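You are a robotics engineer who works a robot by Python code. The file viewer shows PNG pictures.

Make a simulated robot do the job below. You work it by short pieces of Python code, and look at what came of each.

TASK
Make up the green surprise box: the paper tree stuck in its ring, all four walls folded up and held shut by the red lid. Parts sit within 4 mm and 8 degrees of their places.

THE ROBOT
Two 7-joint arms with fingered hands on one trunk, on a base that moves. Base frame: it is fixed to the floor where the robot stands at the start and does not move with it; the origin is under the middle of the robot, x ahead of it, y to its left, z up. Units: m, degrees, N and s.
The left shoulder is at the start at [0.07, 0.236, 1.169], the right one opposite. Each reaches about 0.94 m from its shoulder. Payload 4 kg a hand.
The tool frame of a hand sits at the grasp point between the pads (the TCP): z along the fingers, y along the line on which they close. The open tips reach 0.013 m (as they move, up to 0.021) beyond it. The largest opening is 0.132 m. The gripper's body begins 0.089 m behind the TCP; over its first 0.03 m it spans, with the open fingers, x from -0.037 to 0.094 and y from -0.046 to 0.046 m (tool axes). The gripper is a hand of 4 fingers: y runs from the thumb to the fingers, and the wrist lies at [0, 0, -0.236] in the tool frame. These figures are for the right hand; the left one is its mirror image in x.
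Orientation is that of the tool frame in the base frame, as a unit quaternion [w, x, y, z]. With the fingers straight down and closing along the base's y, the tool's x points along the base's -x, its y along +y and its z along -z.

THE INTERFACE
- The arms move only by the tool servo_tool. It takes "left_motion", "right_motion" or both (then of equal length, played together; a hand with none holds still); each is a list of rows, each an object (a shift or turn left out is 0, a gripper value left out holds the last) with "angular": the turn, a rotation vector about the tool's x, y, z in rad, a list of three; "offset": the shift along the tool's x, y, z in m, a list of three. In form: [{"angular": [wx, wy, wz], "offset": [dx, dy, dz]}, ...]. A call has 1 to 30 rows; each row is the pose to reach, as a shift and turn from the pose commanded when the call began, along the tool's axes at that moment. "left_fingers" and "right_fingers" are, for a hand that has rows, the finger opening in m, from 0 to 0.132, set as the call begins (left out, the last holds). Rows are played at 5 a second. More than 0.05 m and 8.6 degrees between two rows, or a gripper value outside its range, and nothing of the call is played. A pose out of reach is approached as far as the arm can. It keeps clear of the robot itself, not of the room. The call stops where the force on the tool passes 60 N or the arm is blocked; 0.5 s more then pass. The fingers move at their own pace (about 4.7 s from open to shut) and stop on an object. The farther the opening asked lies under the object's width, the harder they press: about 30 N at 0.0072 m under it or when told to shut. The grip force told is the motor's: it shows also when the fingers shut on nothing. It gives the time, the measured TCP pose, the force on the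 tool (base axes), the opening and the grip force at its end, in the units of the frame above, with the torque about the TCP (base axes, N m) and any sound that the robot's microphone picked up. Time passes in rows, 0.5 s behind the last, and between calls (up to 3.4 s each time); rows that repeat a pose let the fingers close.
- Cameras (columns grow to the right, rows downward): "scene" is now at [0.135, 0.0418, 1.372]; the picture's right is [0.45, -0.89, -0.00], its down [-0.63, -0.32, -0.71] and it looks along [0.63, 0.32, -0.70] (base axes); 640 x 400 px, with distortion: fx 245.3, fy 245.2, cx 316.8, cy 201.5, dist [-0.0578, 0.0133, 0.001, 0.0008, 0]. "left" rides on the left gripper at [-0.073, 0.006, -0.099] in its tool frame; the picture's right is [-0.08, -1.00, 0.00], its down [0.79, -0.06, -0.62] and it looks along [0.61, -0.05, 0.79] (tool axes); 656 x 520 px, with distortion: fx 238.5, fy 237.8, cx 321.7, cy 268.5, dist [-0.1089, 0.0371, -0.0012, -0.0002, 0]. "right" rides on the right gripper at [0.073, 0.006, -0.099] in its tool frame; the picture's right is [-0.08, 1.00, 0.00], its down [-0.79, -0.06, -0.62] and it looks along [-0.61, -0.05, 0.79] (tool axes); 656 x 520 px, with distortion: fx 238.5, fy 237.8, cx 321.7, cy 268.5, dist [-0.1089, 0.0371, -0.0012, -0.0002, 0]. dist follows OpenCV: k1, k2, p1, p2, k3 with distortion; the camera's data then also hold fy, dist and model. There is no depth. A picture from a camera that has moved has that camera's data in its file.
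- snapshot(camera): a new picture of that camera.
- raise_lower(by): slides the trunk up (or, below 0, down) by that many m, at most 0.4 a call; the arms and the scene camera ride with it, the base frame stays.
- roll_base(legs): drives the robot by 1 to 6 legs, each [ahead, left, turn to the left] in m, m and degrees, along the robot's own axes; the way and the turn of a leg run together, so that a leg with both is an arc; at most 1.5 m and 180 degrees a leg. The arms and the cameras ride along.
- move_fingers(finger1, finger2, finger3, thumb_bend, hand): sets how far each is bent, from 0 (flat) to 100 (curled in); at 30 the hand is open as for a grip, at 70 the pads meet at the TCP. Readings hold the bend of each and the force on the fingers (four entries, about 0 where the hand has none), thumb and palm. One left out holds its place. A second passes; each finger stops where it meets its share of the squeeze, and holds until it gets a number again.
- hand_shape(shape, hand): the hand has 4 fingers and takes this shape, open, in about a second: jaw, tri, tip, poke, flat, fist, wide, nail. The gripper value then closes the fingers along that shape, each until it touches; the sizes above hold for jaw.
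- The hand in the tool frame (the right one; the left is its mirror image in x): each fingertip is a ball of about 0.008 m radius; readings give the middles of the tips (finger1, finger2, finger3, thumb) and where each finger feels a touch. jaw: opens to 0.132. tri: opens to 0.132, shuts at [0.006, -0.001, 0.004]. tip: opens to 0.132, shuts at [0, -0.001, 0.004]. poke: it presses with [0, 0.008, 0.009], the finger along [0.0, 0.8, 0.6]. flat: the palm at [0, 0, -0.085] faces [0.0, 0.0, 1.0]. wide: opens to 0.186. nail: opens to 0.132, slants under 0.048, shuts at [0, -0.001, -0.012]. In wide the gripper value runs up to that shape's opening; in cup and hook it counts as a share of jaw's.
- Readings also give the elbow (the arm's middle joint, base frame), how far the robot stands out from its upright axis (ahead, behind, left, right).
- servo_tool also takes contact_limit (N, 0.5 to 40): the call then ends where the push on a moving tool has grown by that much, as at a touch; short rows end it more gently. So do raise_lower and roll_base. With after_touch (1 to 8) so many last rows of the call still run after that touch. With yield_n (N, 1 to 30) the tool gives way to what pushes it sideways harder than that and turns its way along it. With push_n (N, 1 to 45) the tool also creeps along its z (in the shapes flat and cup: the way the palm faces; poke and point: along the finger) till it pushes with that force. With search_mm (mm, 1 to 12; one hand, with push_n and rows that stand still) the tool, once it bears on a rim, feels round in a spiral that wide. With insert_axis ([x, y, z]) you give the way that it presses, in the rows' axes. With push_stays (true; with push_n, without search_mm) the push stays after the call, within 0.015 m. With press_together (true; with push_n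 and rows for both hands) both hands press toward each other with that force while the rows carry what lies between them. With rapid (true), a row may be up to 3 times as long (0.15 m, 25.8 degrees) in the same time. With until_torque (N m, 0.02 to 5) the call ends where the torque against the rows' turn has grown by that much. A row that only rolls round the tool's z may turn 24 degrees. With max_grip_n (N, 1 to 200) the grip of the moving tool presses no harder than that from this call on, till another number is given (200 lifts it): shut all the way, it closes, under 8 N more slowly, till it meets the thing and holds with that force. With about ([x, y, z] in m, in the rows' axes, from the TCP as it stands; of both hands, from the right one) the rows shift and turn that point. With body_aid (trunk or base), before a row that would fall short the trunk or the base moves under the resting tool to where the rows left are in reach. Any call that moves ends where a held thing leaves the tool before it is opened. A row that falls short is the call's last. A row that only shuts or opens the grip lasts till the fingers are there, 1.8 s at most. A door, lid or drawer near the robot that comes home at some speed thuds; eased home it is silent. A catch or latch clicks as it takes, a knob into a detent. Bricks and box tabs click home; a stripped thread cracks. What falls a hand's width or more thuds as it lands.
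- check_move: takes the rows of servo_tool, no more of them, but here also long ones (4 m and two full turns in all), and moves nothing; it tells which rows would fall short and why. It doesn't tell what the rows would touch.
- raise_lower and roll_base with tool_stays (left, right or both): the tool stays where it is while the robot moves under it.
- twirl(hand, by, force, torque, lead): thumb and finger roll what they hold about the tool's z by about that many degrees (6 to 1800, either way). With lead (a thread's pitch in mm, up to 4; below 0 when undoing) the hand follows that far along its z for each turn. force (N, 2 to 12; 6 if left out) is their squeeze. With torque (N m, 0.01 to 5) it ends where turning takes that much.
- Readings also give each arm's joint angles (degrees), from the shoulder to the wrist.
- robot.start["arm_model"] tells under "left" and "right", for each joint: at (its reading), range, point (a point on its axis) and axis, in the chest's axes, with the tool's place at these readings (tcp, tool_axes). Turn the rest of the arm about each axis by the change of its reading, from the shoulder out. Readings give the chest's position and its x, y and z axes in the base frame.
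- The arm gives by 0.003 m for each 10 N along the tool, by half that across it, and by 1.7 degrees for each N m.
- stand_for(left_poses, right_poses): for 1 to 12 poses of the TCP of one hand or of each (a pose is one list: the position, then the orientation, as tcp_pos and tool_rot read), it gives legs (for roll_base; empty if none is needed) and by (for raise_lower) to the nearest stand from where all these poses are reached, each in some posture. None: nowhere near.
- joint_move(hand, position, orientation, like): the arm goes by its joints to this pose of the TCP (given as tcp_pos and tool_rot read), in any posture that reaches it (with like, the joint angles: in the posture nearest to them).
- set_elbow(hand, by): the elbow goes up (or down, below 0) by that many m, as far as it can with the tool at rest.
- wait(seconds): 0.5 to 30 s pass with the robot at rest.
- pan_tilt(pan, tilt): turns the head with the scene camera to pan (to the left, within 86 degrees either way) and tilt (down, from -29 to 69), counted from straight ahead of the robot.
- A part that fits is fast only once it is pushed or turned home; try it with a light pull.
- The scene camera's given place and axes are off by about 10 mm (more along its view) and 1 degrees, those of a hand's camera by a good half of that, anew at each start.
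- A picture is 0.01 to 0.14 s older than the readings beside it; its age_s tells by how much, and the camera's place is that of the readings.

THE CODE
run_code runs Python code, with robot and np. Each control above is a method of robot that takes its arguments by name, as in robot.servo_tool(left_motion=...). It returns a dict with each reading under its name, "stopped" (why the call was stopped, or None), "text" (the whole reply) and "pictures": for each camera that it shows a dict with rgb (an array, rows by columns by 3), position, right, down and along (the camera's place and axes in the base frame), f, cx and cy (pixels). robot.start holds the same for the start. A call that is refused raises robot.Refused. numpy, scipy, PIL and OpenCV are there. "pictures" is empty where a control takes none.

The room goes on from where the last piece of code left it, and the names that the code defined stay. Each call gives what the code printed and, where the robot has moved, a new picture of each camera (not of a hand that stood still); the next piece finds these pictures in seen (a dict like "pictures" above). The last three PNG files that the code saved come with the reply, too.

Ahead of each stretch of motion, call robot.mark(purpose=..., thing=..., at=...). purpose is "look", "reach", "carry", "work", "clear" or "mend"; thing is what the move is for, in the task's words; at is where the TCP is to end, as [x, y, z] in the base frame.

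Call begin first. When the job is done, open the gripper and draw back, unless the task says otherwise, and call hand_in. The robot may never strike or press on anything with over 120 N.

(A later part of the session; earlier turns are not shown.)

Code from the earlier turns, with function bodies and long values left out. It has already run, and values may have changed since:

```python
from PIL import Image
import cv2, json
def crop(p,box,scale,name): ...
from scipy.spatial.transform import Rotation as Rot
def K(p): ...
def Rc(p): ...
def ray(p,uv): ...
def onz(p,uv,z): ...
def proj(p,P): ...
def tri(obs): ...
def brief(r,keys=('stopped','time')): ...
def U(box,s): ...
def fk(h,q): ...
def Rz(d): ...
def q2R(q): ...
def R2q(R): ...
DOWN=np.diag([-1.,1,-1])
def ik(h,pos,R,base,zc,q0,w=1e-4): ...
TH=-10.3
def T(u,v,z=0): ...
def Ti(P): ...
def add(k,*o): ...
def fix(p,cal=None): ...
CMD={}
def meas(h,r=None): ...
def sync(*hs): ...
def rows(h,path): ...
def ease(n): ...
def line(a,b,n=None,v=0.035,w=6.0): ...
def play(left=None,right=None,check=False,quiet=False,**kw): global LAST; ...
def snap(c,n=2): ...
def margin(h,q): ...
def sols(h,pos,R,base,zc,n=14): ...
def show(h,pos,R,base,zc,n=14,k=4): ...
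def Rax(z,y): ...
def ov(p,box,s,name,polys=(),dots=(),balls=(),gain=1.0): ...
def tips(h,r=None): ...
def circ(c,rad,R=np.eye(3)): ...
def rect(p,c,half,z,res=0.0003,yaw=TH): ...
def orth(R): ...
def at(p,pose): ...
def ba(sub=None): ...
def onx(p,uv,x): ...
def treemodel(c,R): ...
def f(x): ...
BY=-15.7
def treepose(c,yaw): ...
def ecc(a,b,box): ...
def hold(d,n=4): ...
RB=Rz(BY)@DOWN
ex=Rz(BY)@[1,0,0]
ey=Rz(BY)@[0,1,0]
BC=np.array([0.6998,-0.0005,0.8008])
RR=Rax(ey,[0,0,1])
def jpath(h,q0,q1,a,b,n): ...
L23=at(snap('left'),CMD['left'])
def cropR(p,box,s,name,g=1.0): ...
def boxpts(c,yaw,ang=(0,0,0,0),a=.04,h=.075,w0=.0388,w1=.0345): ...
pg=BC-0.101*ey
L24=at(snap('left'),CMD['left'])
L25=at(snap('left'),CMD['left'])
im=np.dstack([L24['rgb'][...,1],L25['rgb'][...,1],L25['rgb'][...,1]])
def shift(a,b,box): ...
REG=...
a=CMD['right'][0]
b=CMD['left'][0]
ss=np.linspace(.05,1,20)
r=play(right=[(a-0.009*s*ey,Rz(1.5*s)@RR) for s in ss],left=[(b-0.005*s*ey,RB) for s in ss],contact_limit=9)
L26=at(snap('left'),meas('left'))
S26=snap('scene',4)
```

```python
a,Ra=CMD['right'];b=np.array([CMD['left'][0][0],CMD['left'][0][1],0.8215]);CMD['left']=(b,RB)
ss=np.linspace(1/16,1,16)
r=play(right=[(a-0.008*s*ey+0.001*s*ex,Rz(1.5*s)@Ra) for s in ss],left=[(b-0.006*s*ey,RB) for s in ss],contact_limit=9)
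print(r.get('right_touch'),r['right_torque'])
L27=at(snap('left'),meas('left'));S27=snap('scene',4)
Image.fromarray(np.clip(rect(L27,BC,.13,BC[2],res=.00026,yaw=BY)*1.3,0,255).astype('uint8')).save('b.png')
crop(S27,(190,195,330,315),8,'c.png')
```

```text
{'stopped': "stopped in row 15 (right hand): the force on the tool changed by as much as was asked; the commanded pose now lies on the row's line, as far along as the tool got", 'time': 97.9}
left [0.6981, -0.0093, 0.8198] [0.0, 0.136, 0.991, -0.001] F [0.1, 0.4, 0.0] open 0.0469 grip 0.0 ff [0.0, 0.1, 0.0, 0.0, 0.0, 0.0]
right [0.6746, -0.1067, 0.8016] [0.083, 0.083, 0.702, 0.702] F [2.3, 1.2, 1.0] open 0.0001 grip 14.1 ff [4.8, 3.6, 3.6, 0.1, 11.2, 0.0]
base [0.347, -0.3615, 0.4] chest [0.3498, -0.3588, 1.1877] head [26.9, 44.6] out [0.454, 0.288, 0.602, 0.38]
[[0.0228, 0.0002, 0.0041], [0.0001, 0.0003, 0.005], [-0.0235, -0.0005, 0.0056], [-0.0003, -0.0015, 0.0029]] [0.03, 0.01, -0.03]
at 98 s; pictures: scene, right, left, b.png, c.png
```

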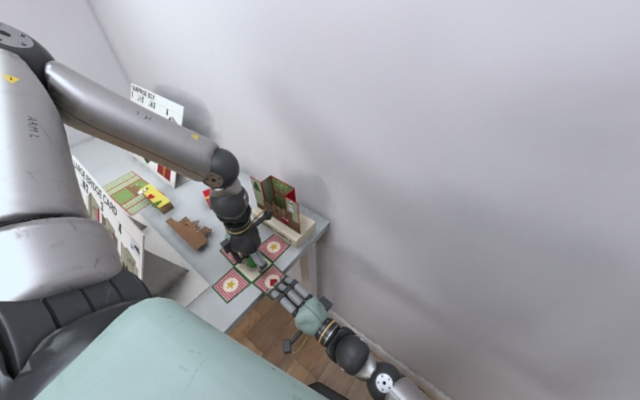

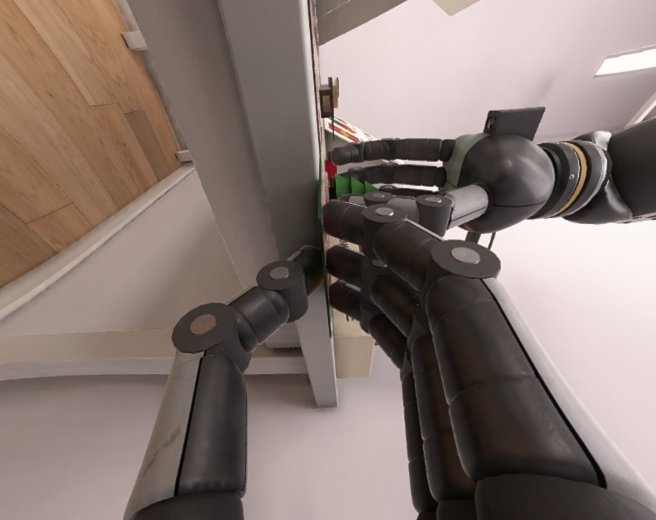

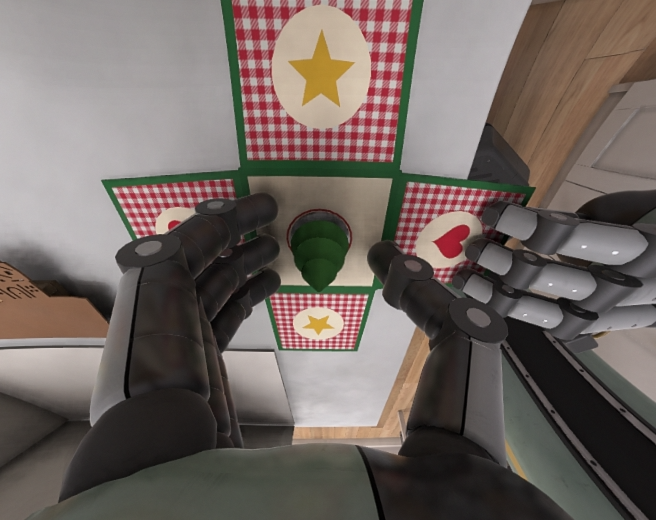

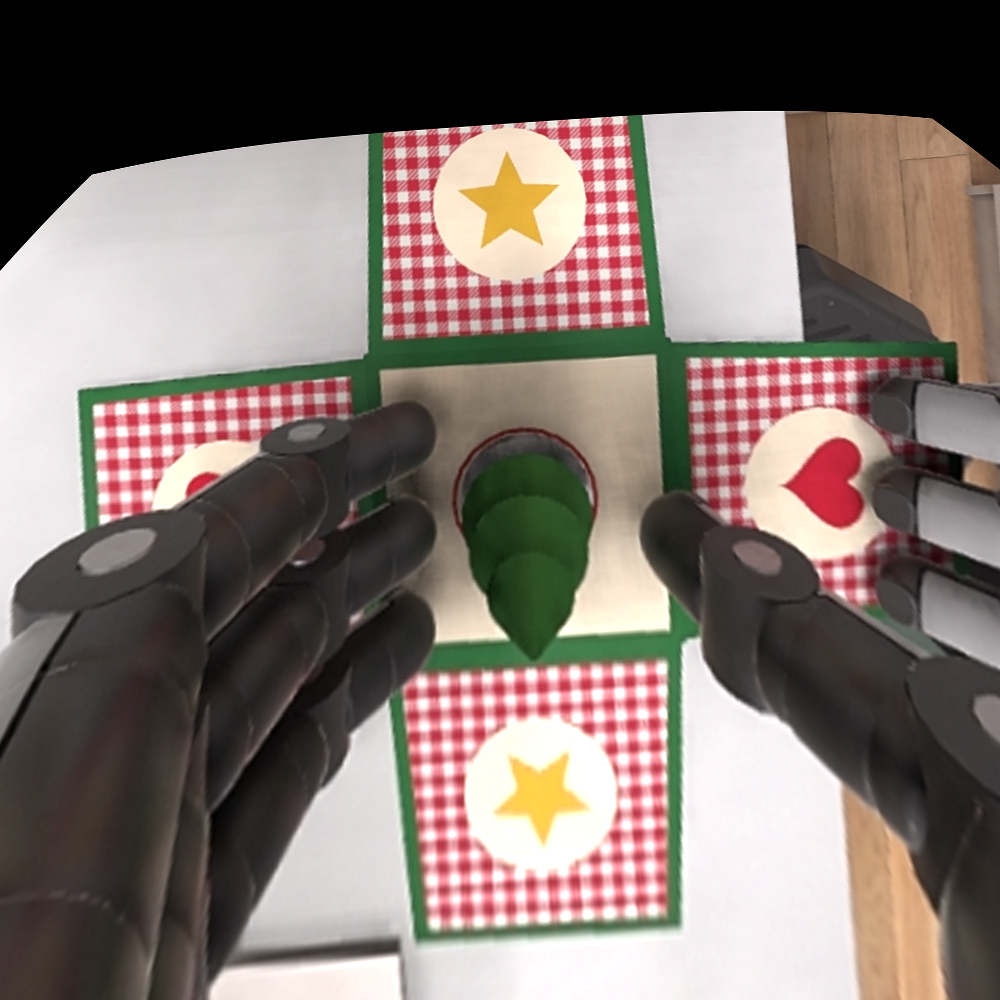

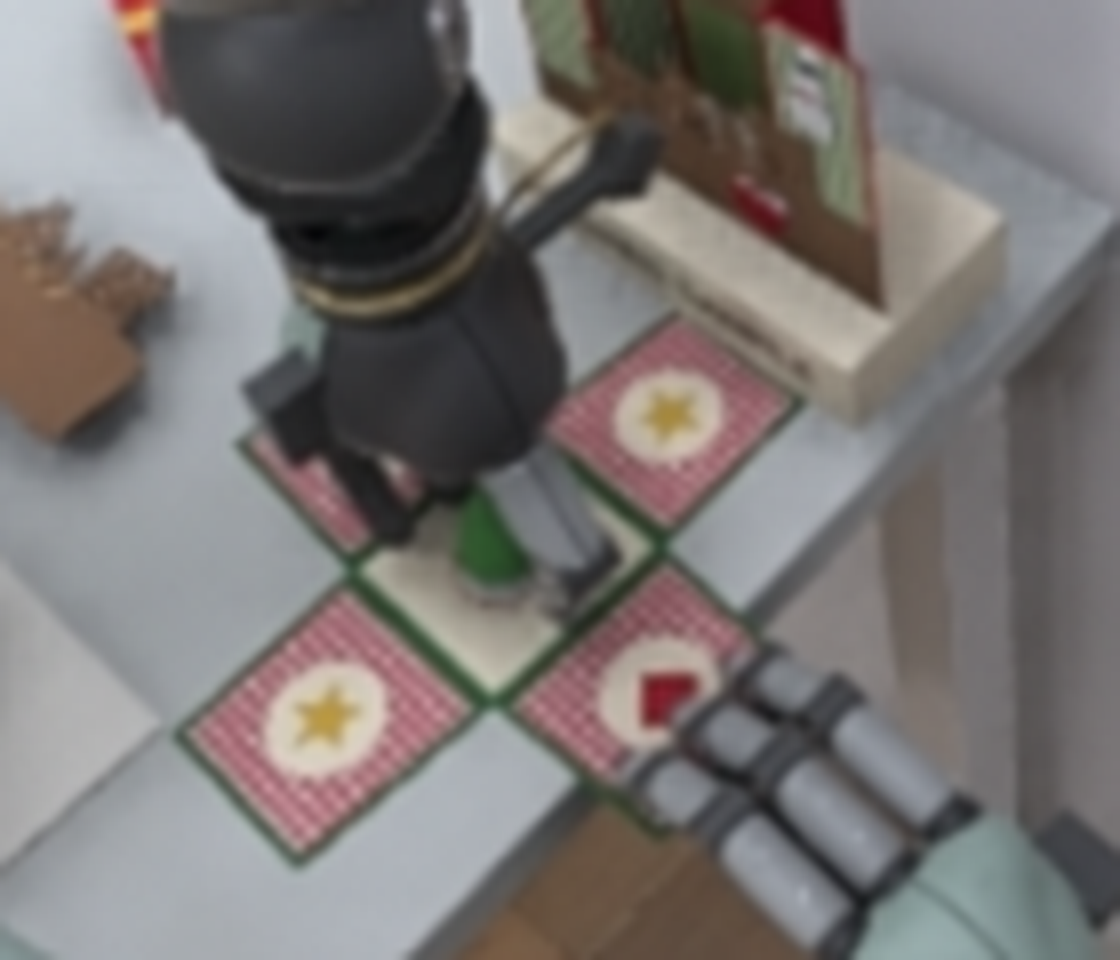

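```python
a,Ra=CMD['right'];b=np.array([CMD['left'][0][0],CMD['left'][0][1],0.8215]);CMD['left']=(b,RB)
dd=-0.72*ex-0.69*ey
robot.mark(purpose='work',thing='green surprise box',at=(a+0.016*dd).round(4).tolist())
ss=np.linspace(1/28,1,28)
r=play(right=[(a+0.016*s*dd,Ra) for s in ss],left=[(b+max(0,0.016*s-0.003)*dd,RB) for s in ss],contact_limit=14)
print(r.get('right_touch'),r['right_torque'])
L28=at(snap('left'),meas('left'));S28=snap('scene',4)
Image.fromarray(np.clip(rect(L28,BC,.13,BC[2],res=.00026,yaw=BY)*1.3,0,255).astype('uint8')).save('b.png')
crop(S28,(190,195,330,315),8,'c.png')
```

```text
{'stopped': None, 'time': 104.3}
left [0.6856, -0.0158, 0.8214] [-0.001, 0.135, 0.991, -0.001] F [1.2, -0.4, -0.1] open 0.0469 grip 0.0 ff [0.0, 0.0, 0.0, 0.0, 0.0, 0.0]
right [0.6637, -0.1113, 0.8011] [0.084, 0.083, 0.702, 0.702] F [12.9, 6.9, 1.5] open 0.0001 grip 13.8 ff [3.9, 3.5, 3.0, 0.0, 9.8, 0.0]
base [0.3471, -0.3613, 0.4] chest [0.3512, -0.3567, 1.1878] head [26.9, 44.6] out [0.442, 0.288, 0.603, 0.386]
[[0.0222, -0.0002, 0.0051], [0.0, -0.0007, 0.0055], [-0.0228, -0.0006, 0.0053], [-0.0002, -0.0011, 0.0029]] [0.04, 0.04, -0.05]
at 104 s; pictures: scene, right, left, b.png, c.png
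```

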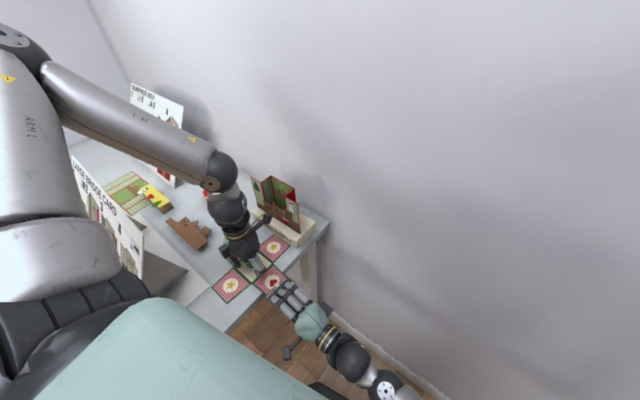

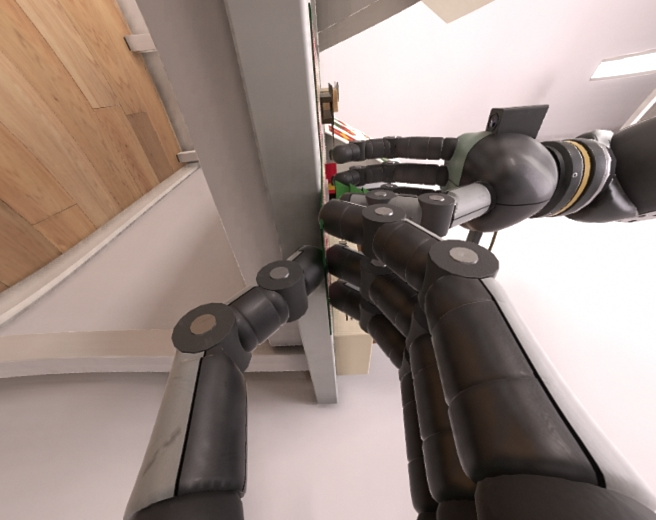

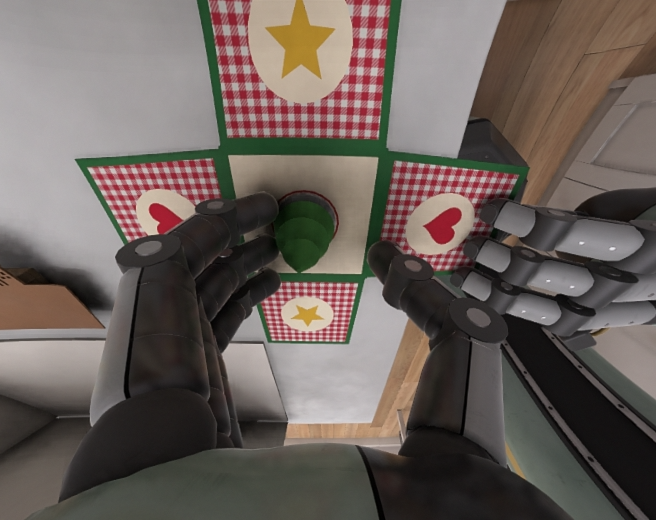

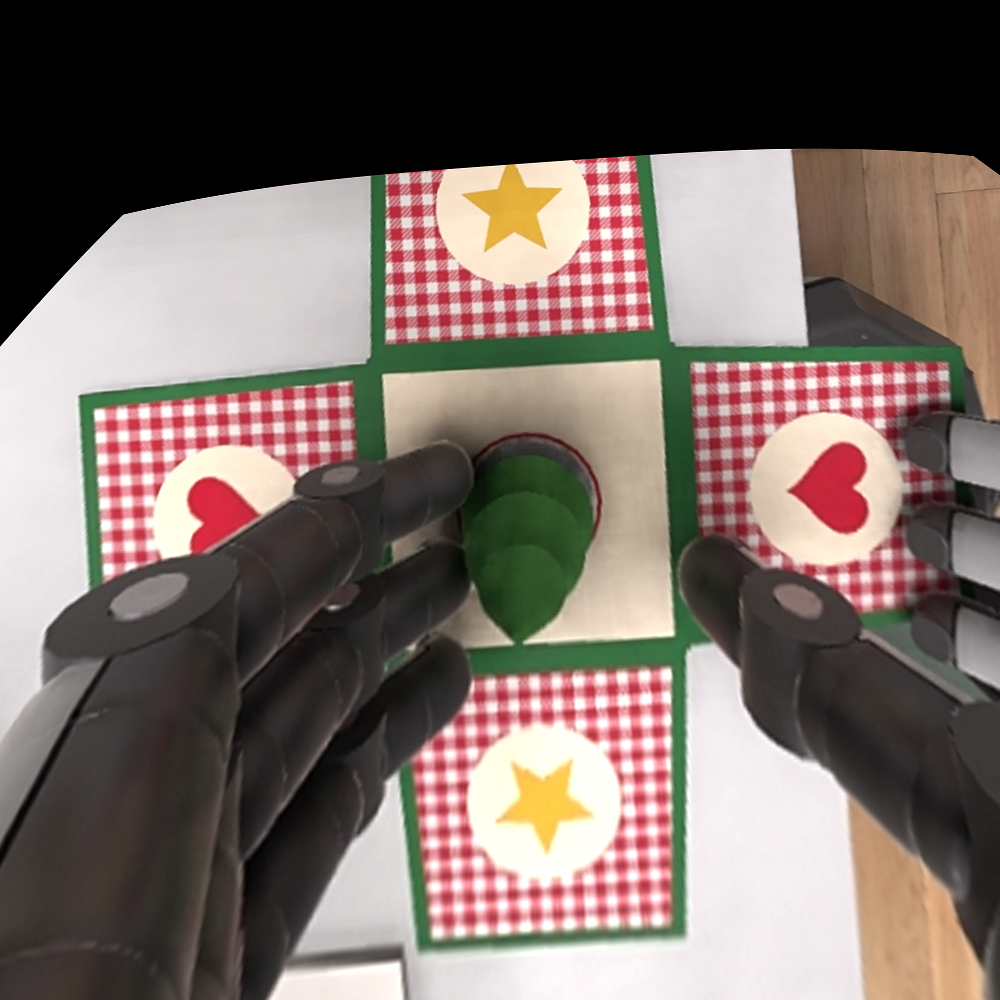

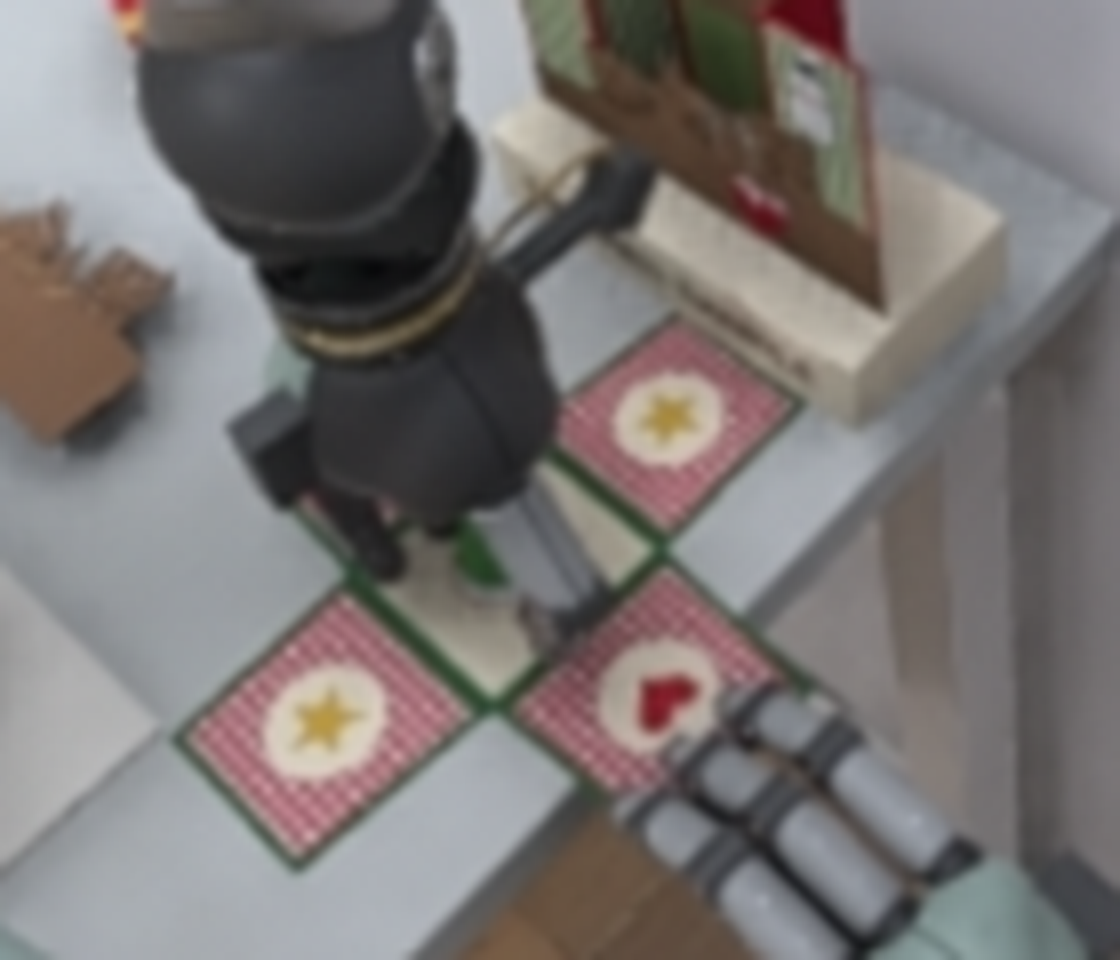

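```python
yaw=-12.6;bc=BC+Rz(BY)@[-0.0008,-0.0072,0]
ex2=Rz(yaw)@[1,0,0];ey2=Rz(yaw)@[0,1,0];RR2=Rax(ey2,[0,0,1])
pg=bc-0.094*ey2
robot.mark(purpose='mend',thing='green surprise box',at=pg.round(4).tolist())
a0,Ra=CMD['right'];am=meas('right')[0].copy();am[2]=a0[2]
b0=CMD['left'][0];b1=np.r_[(bc+0.006*ex)[:2],0.905]
r=play(right=[((a0+am)/2,Ra),(am,Ra)],left=[(b0+[.001,.002,.002],RB),(b0+[.003,.005,.008],RB)],quiet=True);print(r['right_wrist_force'])
r=play(right=[(am,Ra)]*3+line((am,Ra),(pg,RR2),n=4),left=line(CMD['left'],(b1,RB),n=7),right_fingers=0.014)
r=play(right=[(pg,RR2)]*4,right_fingers=0.0,max_grip_n=30)
print(r.get('right_touch'))
L29=at(snap('left'),CMD['left'])
Image.fromarray(np.clip(rect(L29,BC,.14,BC[2],res=.00025,yaw=TH)*1.2,0,255).astype('uint8')).save('b.png')
```

```text
[5.8, -0.2, 2.6]
{'stopped': None, 'time': 107.9}
left [0.7012, -0.0084, 0.9043] [0.0, 0.136, 0.991, -0.001] F [-0.7, 0.4, -0.5] open 0.0469 grip 0.1 ff [0.1, 0.0, 0.0, 0.1, 0.0, 0.0]
right [0.6727, -0.0968, 0.799] [0.078, 0.075, 0.702, 0.703] F [0.0, 1.0, -0.7] open 0.0134 grip 0.2 ff [0.0, 0.0, 0.0, 0.1, 0.0, 0.0]
base [0.3471, -0.3613, 0.4] chest [0.3485, -0.3585, 1.188] head [26.9, 44.6] out [0.458, 0.288, 0.6, 0.372]
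{'stopped': None, 'time': 109.4}
left [0.7017, -0.0088, 0.9043] [0.0, 0.135, 0.991, -0.001] F [0.0, 0.7, 0.7] open 0.0469 grip 0.2 ff [0.1, 0.1, 0.0, 0.0, 0.0, 0.0]
right [0.6715, -0.0961, 0.8005] [0.078, 0.075, 0.702, 0.704] F [1.4, 1.5, 2.3] open 0.0 grip 30.4 ff [9.5, 9.1, 9.4, 0.0, 25.1, 0.0]
base [0.3471, -0.3613, 0.4] chest [0.3484, -0.3583, 1.188] head [26.9, 44.6] out [0.459, 0.288, 0.599, 0.372]
left_mean force: [0.02, 0.25, 0.07]
right_mean force: [0.0, 0.38, 1.43]
[[0.0235, 0.0013, 0.0048], [0.0003, 0.0012, 0.0052], [-0.0236, 0.0012, 0.005], [-0.0002, -0.0003, 0.0017]]
at 109 s; pictures: scene, right, left, b.png
```

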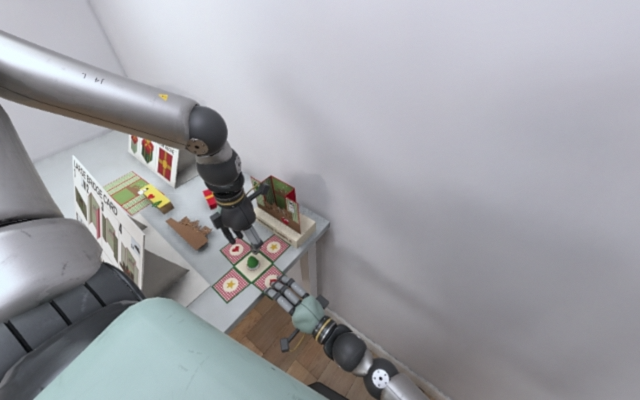

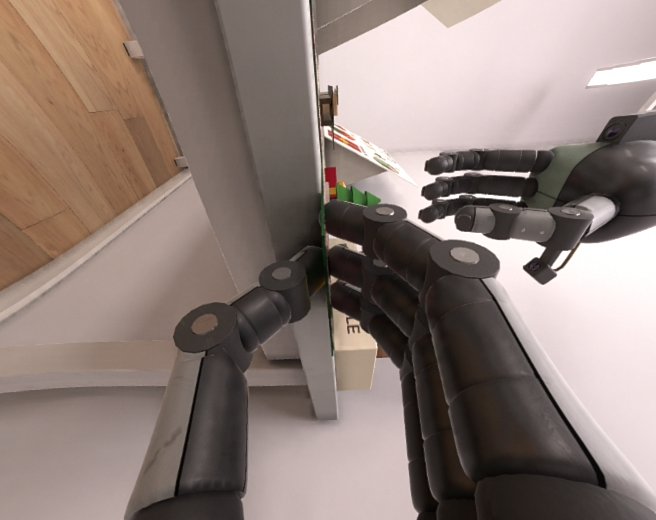

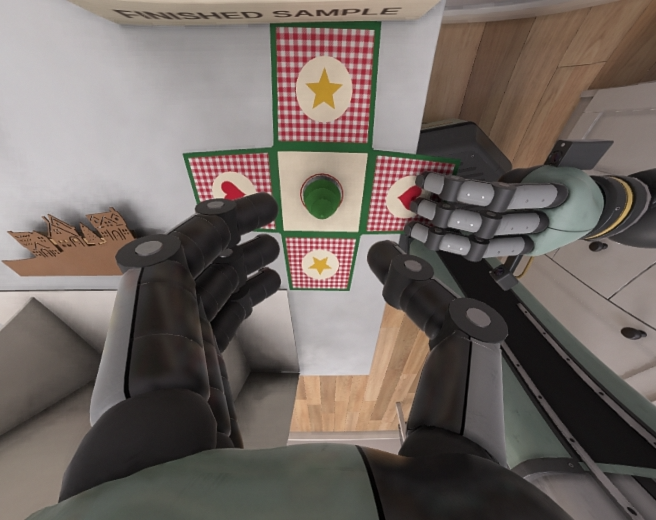

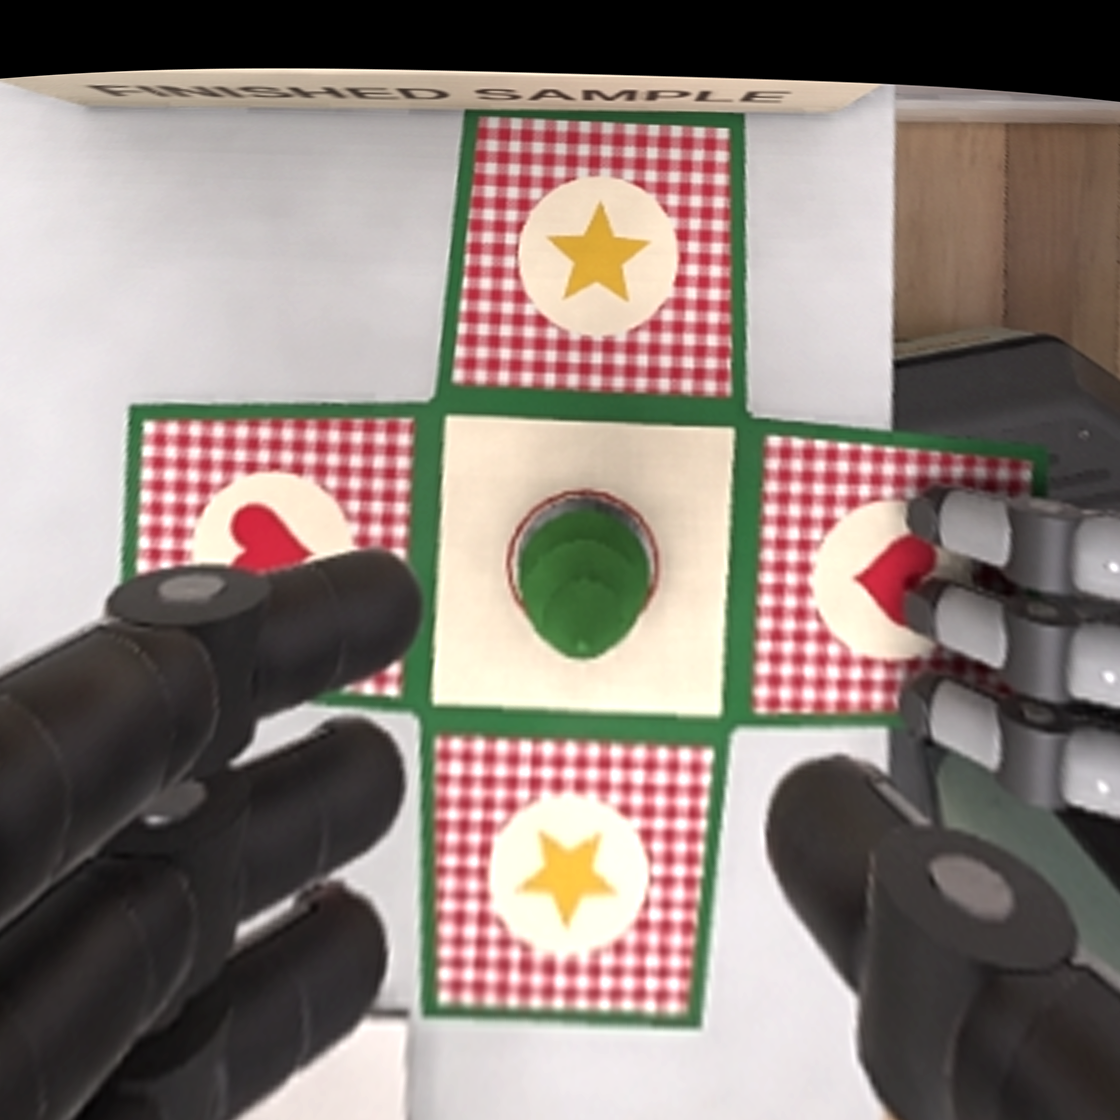

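```python
M=bc+0.112*ex2;nn=(pg-M)/np.linalg.norm(pg-M)
def wig(th,d): return (M+Rz(th)@(pg-M+nn*d)+[0,0,.0003],Rz(th)@RR2)
pa=[wig(0,.002),wig(0,.004)]+[wig(3.5*s,.004+.003*s) for s in np.linspace(.1,1,10)]
r=play(right=pa,contact_limit=26)
L30=at(snap('left'),CMD['left'])
Image.fromarray(np.clip(rect(L30,BC,.14,BC[2],res=.00025,yaw=TH)*1.2,0,255).astype('uint8')).save('b.png')
```

```text
{'stopped': None, 'time': 112.2}
left [0.7016, -0.0089, 0.9043] [0.0, 0.135, 0.991, -0.001] F [-0.4, -0.3, 0.7] open 0.0469 grip 0.0 ff [0.0, 0.0, 0.0, 0.0, 0.0, 0.1]
right [0.6706, -0.108, 0.8006] [0.054, 0.055, 0.704, 0.706] F [-0.7, 0.8, 3.5] open 0.0 grip 30.3 ff [9.6, 9.0, 10.2, 0.0, 25.7, 0.0]
base [0.3471, -0.3614, 0.4] chest [0.3484, -0.3586, 1.188] head [26.9, 44.6] out [0.459, 0.288, 0.599, 0.385]
at 112 s; pictures: scene, right, b.png
```

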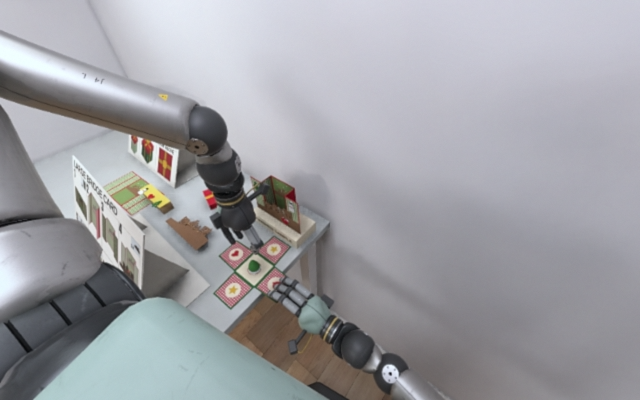

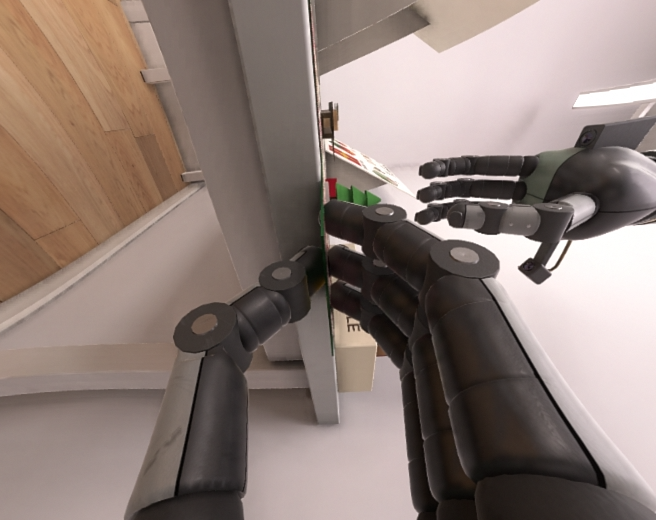

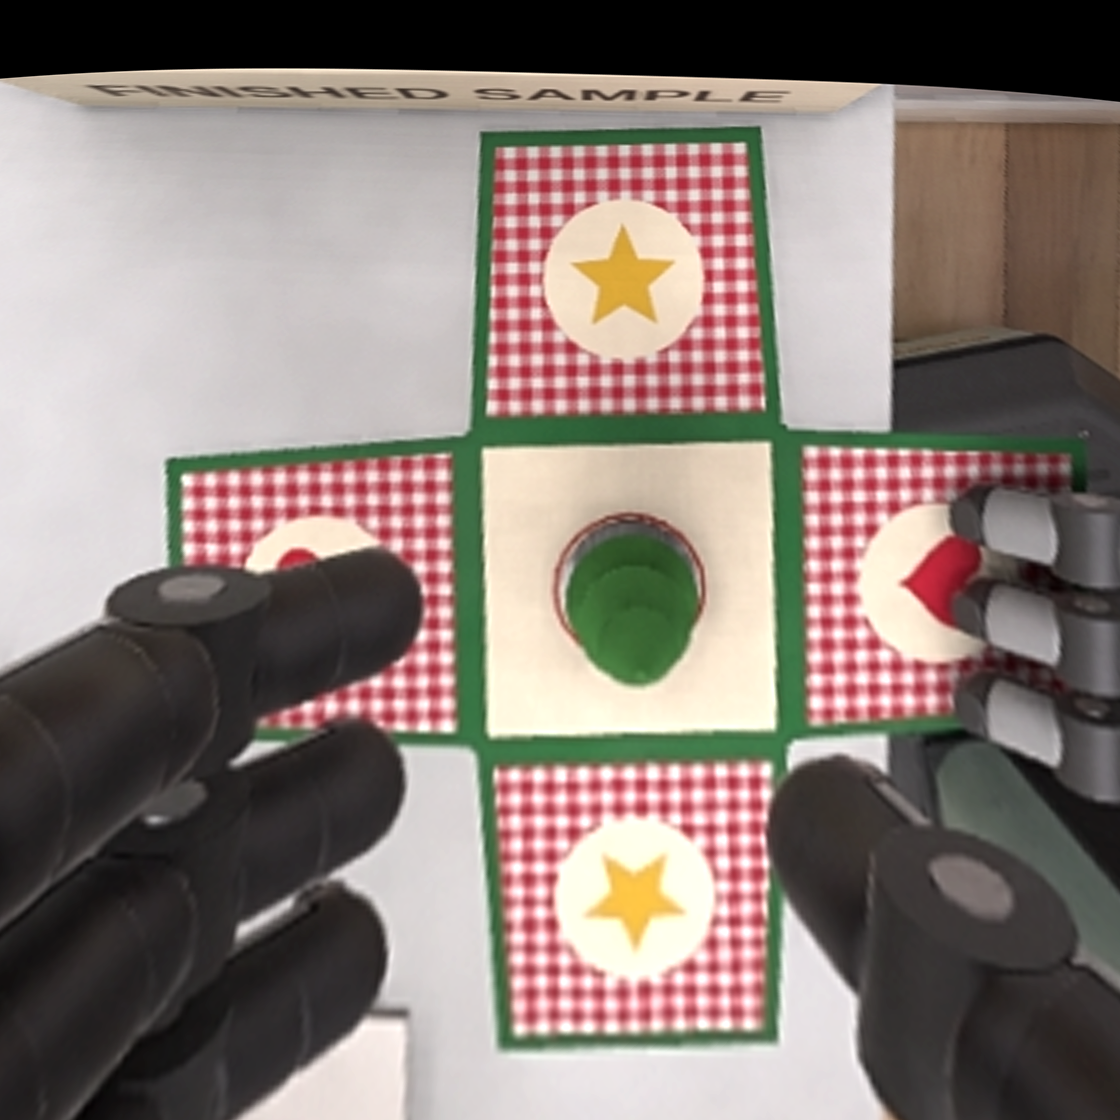

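```python
eu=Rz(TH)@[1,0,0];ev=Rz(TH)@[0,1,0];ez=np.array([0,0,1.])
c0=BC-0.0073*eu-0.0178*ev;C1=BC-0.016*eu-0.047*ev
a0,Ra=CMD['right'];a1=C1+Rz(-1.4)@(a0-c0)+[0,0,.0005]
robot.mark(purpose='carry',thing='green surprise box',at=a1.round(4).tolist())
RT=Rz(TH)@DOWN
b0=CMD['left'][0]
pl=line(CMD['left'],(C1+0.07*ez,RT),n=8)
pl+=line(pl[-1],(C1+0.024*ez,RT),n=5)
pr_=line(CMD['right'],(a1,Rz(-1.4)@Ra),n=8);pr_+=[pr_[-1]]*5
r=play(left=pl,right=pr_,max_grip_n=8)
L31=at(snap('left'),CMD['left'])
Image.fromarray(np.clip(rect(L31,C1,.125,BC[2],res=.00025,yaw=TH)*1.3,0,255).astype('uint8')).save('b.png')
```

```text
{'stopped': None, 'time': 115.3}
left [0.6753, -0.0438, 0.8235] [-0.001, 0.088, 0.996, 0.0] F [0.7, 0.0, 0.3] open 0.0469 grip 0.0 ff [0.0, 0.0, 0.0, 0.1, 0.1, 0.0]
right [0.6547, -0.1363, 0.7997] [0.06, 0.061, 0.704, 0.705] F [-0.4, -0.8, 1.0] open 0.0 grip 8.0 ff [2.8, 2.2, 2.5, 0.1, 7.2, 0.0]
base [0.3471, -0.3613, 0.4] chest [0.3486, -0.3588, 1.188] head [26.9, 44.6] out [0.431, 0.288, 0.584, 0.412]
at 115 s; pictures: scene, right, left, b.png
```

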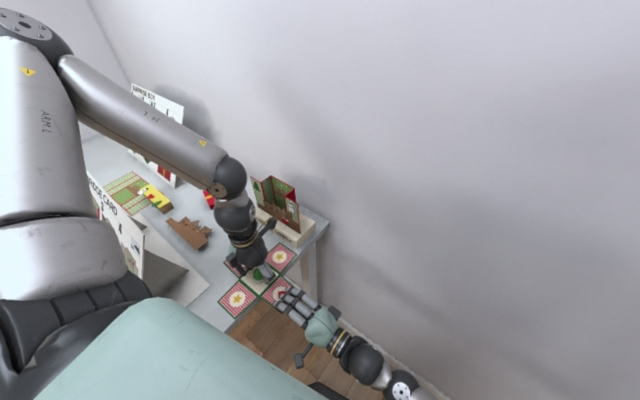

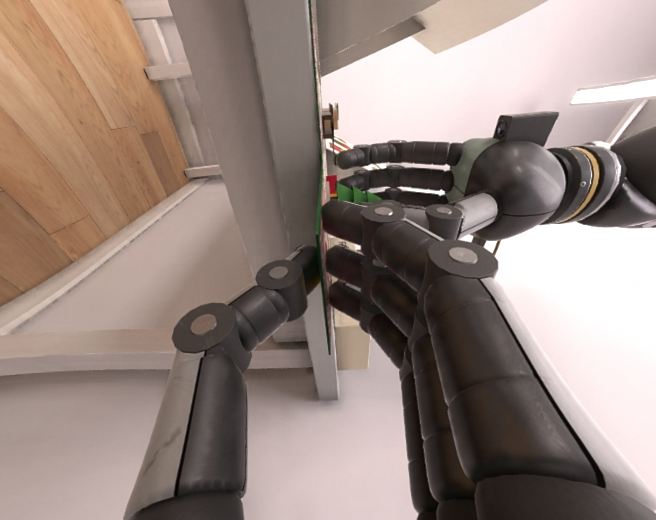

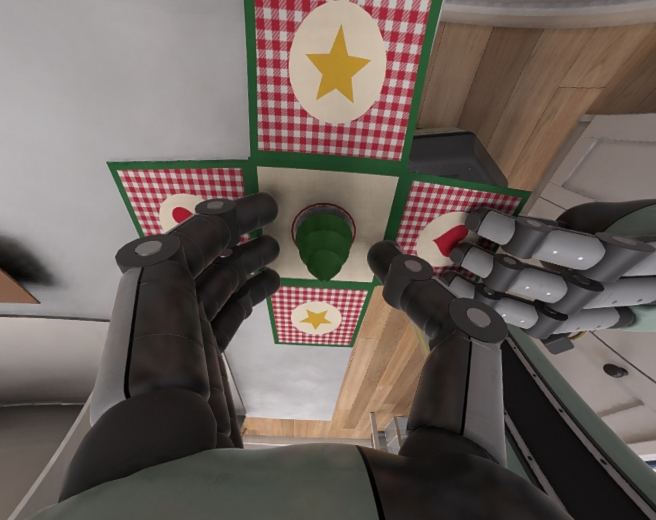

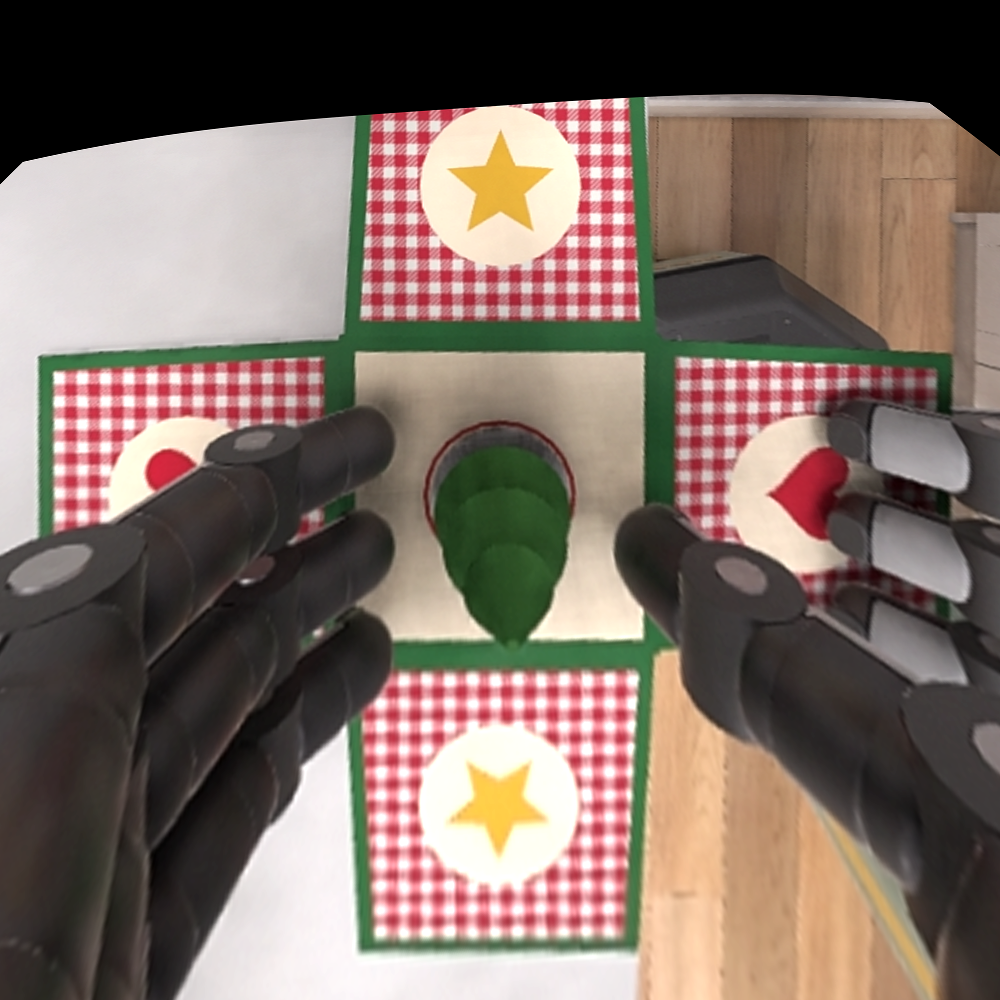

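```python
C1=C1+0.001*eu
g=C1+0.0225*ez-0.0003*ev
robot.mark(purpose='work',thing='paper tree',at=(g+0.005*ez).round(4).tolist())
r=play(left=[(g,RT)]*7,right=[CMD['right']]*7,left_fingers=0.018,right_fingers=0.04,max_grip_n=5)
print(r.get('left_touch'),r['left_fingertips'])
L32=at(snap('left'),CMD['left']);R32=at(snap('right'),CMD['right'])
r=play(left=[(g+0.005*s*ez,RT) for s in np.linspace(.125,1,8)],contact_limit=1.5)
L33=at(snap('left'),CMD['left']);R33=at(snap('right'),CMD['right'])
im=np.dstack([L32['rgb'][...,1],L33['rgb'][...,1],L33['rgb'][...,1]])
crop(np.clip(im*1.4,0,255),(50,0,656,440),2.2,'a.png')
cropR(R33,(290,20,400,380),4,'b.png',.8)
```

```text
{'stopped': None, 'time': 116.9}
left [0.6759, -0.0446, 0.825] [-0.001, 0.088, 0.996, 0.0] F [0.4, 1.1, -0.1] open 0.0234 grip 5.3 ff [0.0, 2.4, 0.0, 0.0, 2.5, 0.0]
right [0.6548, -0.1363, 0.7996] [0.06, 0.061, 0.704, 0.705] F [-0.6, 1.0, -1.2] open 0.0387 grip 0.0 ff [0.0, 0.0, 0.1, 0.0, 0.0, 0.0]
base [0.3471, -0.3613, 0.4] chest [0.3486, -0.3588, 1.188] head [26.9, 44.6] out [0.433, 0.288, 0.584, 0.412]
left_mean force: [0.11, 0.03, 0.03]
right_mean force: [0.09, -0.2, 0.14]
[None, [0.0002, 0.014, 0.006], None, [0.0, -0.0113, 0.0026]] [[-0.0232, 0.0171, 0.0042], [0.0, 0.0207, 0.0047], [0.0232, 0.0164, 0.0036], [-0.0007, -0.0187, 0.0021]]
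{'stopped': None, 'time': 118.9}
left [0.6751, -0.0441, 0.8269] [-0.001, 0.088, 0.996, -0.001] F [-0.5, 0.3, 0.1] open 0.0215 grip 4.8 ff [0.1, 2.5, 0.0, 0.0, 2.4, 0.1]
right [0.6548, -0.1363, 0.7996] [0.06, 0.061, 0.704, 0.705] F [-0.1, -1.1, 0.9] open 0.0396 grip 0.0 ff [0.0, 0.0, 0.1, 0.1, 0.0, 0.0]
base [0.3471, -0.3613, 0.4] chest [0.3486, -0.3588, 1.188] head [26.9, 44.6] out [0.432, 0.288, 0.584, 0.412]
at 119 s; pictures: scene, right, left, a.png, b.png
```

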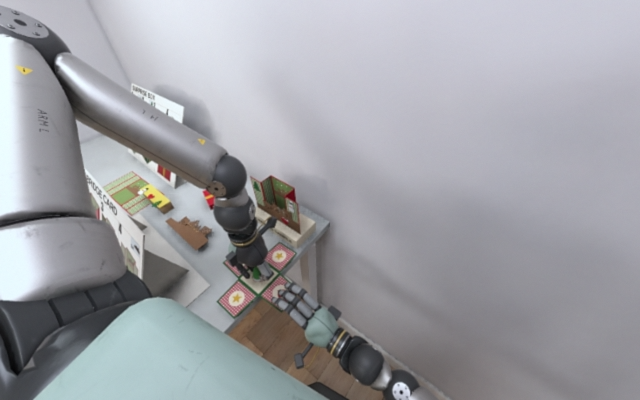

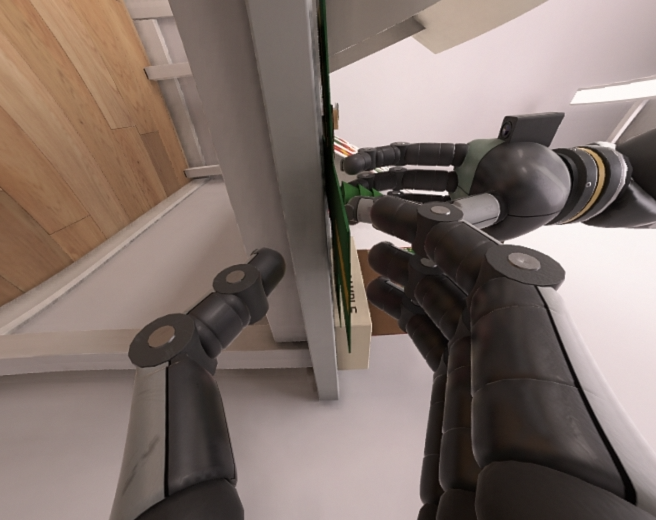

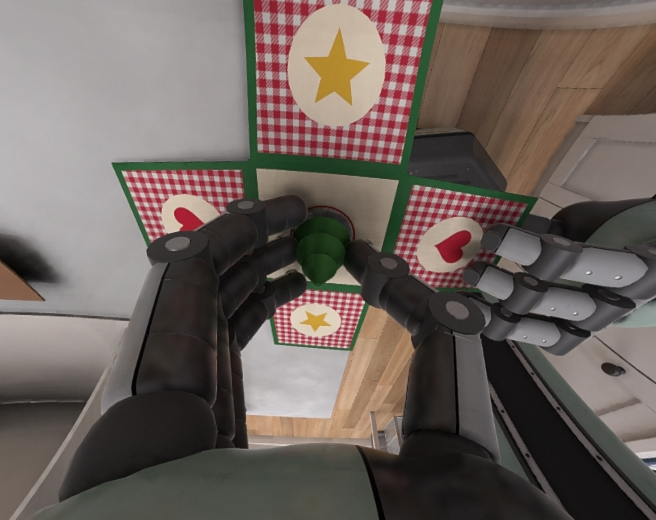

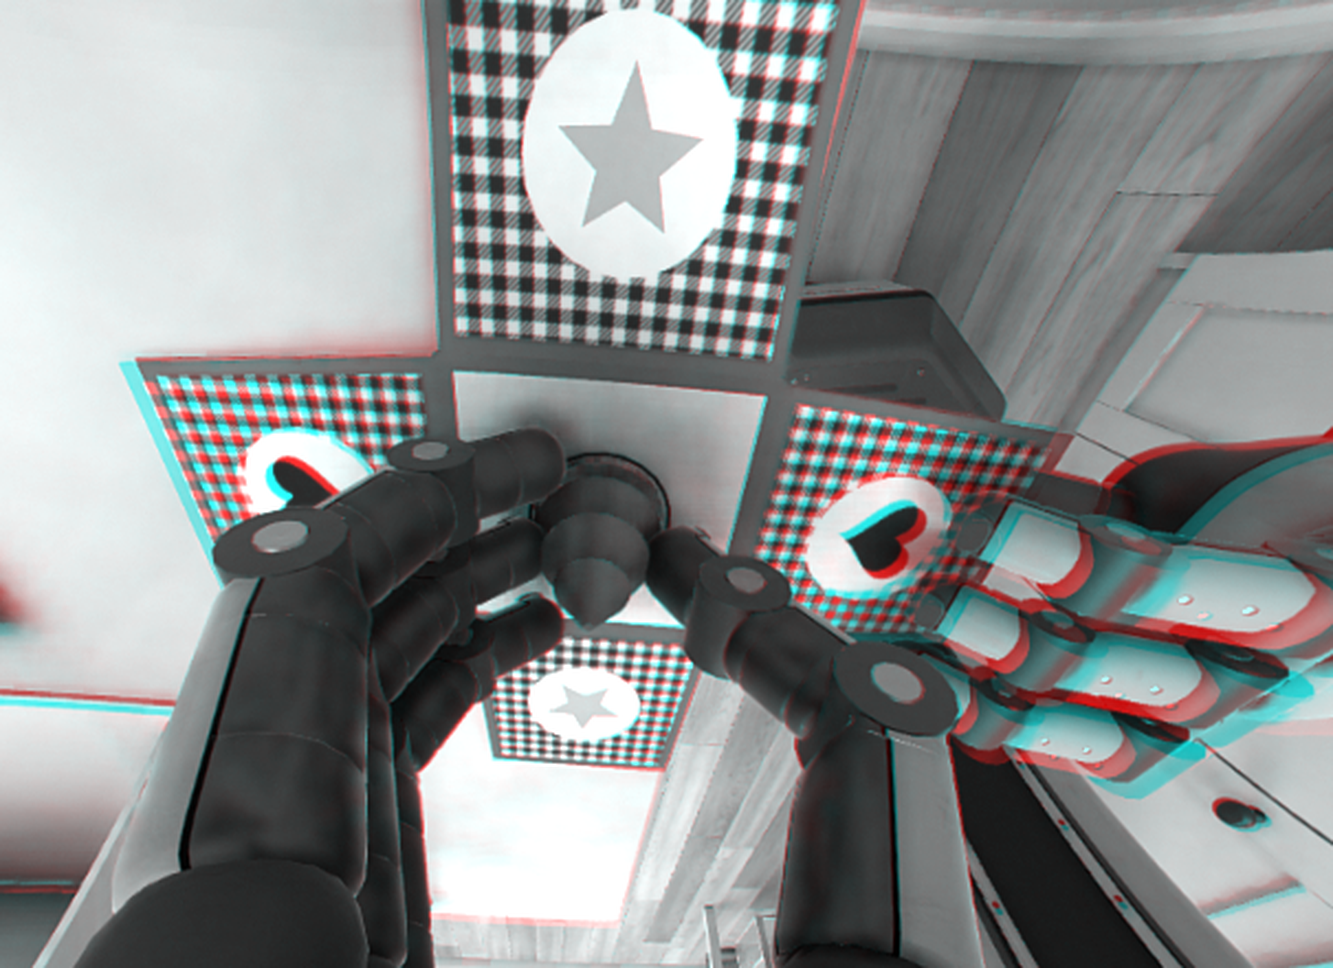

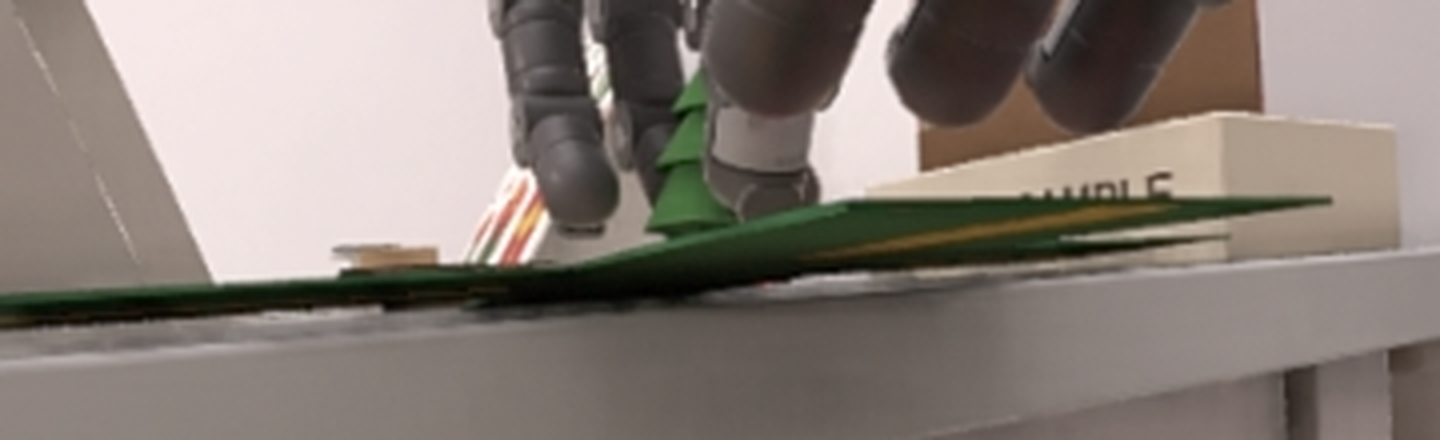

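```python
Rt=Rot.from_rotvec(np.radians([2.8,0,0])).as_matrix();ct=np.array([0,-0.0003,0.0232])
RF=Rax(ev,[0,0,1])
a0,Ra=CMD['right']
a2=C1-0.148*ev-0.056*ez
robot.mark(purpose='reach',thing='first wall of the green surprise box',at=(C1-0.112*ev-0.052*ez).round(4).tolist())
def bez(P,n):
    P=np.array(P);out=[]
    for s in ease(n):
        Q=P.copy()
        while len(Q)>1: Q=Q[:-1]*(1-s)+Q[1:]*s
        out.append(Q[0])
    return out
pr_=[(p,RF) for p in bez([a0,a0-0.05*ev,C1-0.15*ev,a2],8)]
print(np.array([(Ti(p)-Ti(C1)) for p,R in pr_]).round(3))
pl=line(CMD['left'],treepose(C1,TH),n=8)
r=play(left=pl,right=pr_)
LAST=robot.move_fingers(finger1=0,finger2=0,finger3=0,thumb_bend=80,hand='right');brief(LAST);print(LAST['right_fingertips'],LAST['right_bend'])
L34=at(snap('left'),CMD['left']);R34=at(snap('right'),CMD['right'])
Image.fromarray(np.clip(rect(L34,C1,.125,BC[2],res=.00025,yaw=TH)*1.3,0,255).astype('uint8')).save('b.png')
```

```text
[[-0.001 -0.105  0.001]
 [-0.001 -0.119  0.   ]
 [-0.001 -0.131 -0.002]
 [-0.    -0.141 -0.007]
 [-0.    -0.146 -0.016]
 [-0.    -0.148 -0.03 ]
 [-0.    -0.148 -0.045]
 [ 0.    -0.148 -0.056]]
{'stopped': None, 'time': 120.9}
left [0.6764, -0.0452, 0.8239] [0.003, 0.089, 0.996, 0.022] F [0.0, -0.4, -0.1] open 0.0215 grip 4.9 ff [0.0, 2.3, 0.0, 0.0, 2.4, 0.1]
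right [0.6468, -0.1898, 0.7429] [0.06, 0.061, 0.704, 0.705] F [0.1, 0.2, 0.1] open 0.0396 grip 0.0 ff [0.0, 0.1, 0.1, 0.1, 0.1, 0.0]
base [0.3471, -0.3613, 0.4] chest [0.3486, -0.359, 1.188] head [26.9, 44.6] out [0.431, 0.288, 0.569, 0.448]
{'stopped': None, 'time': 122.2}
left [0.6764, -0.0454, 0.8239] [0.003, 0.089, 0.996, 0.022] F [0.2, -0.1, 0.2] open 0.0214 grip 5.2 ff [0.1, 2.7, 0.0, 0.1, 2.9, 0.0]
right [0.6469, -0.1899, 0.7431] [0.06, 0.061, 0.704, 0.705] F [0.1, 0.8, 0.0] open 0.0454 grip 0.1 ff [0.0, 0.0, 0.1, 0.0, 0.1, 0.0]
base [0.3471, -0.3613, 0.4] chest [0.3486, -0.3592, 1.1872] head [26.9, 44.6] out [0.431, 0.288, 0.569, 0.449]
[[0.0228, 0.0403, 0.007], [-0.0001, 0.039, 0.0061], [-0.023, 0.0391, 0.0062], [0.0, -0.0165, 0.0006]] [51.0, 51.0, 51.0, 64.0]
at 122 s; pictures: scene, right, left, b.png
```

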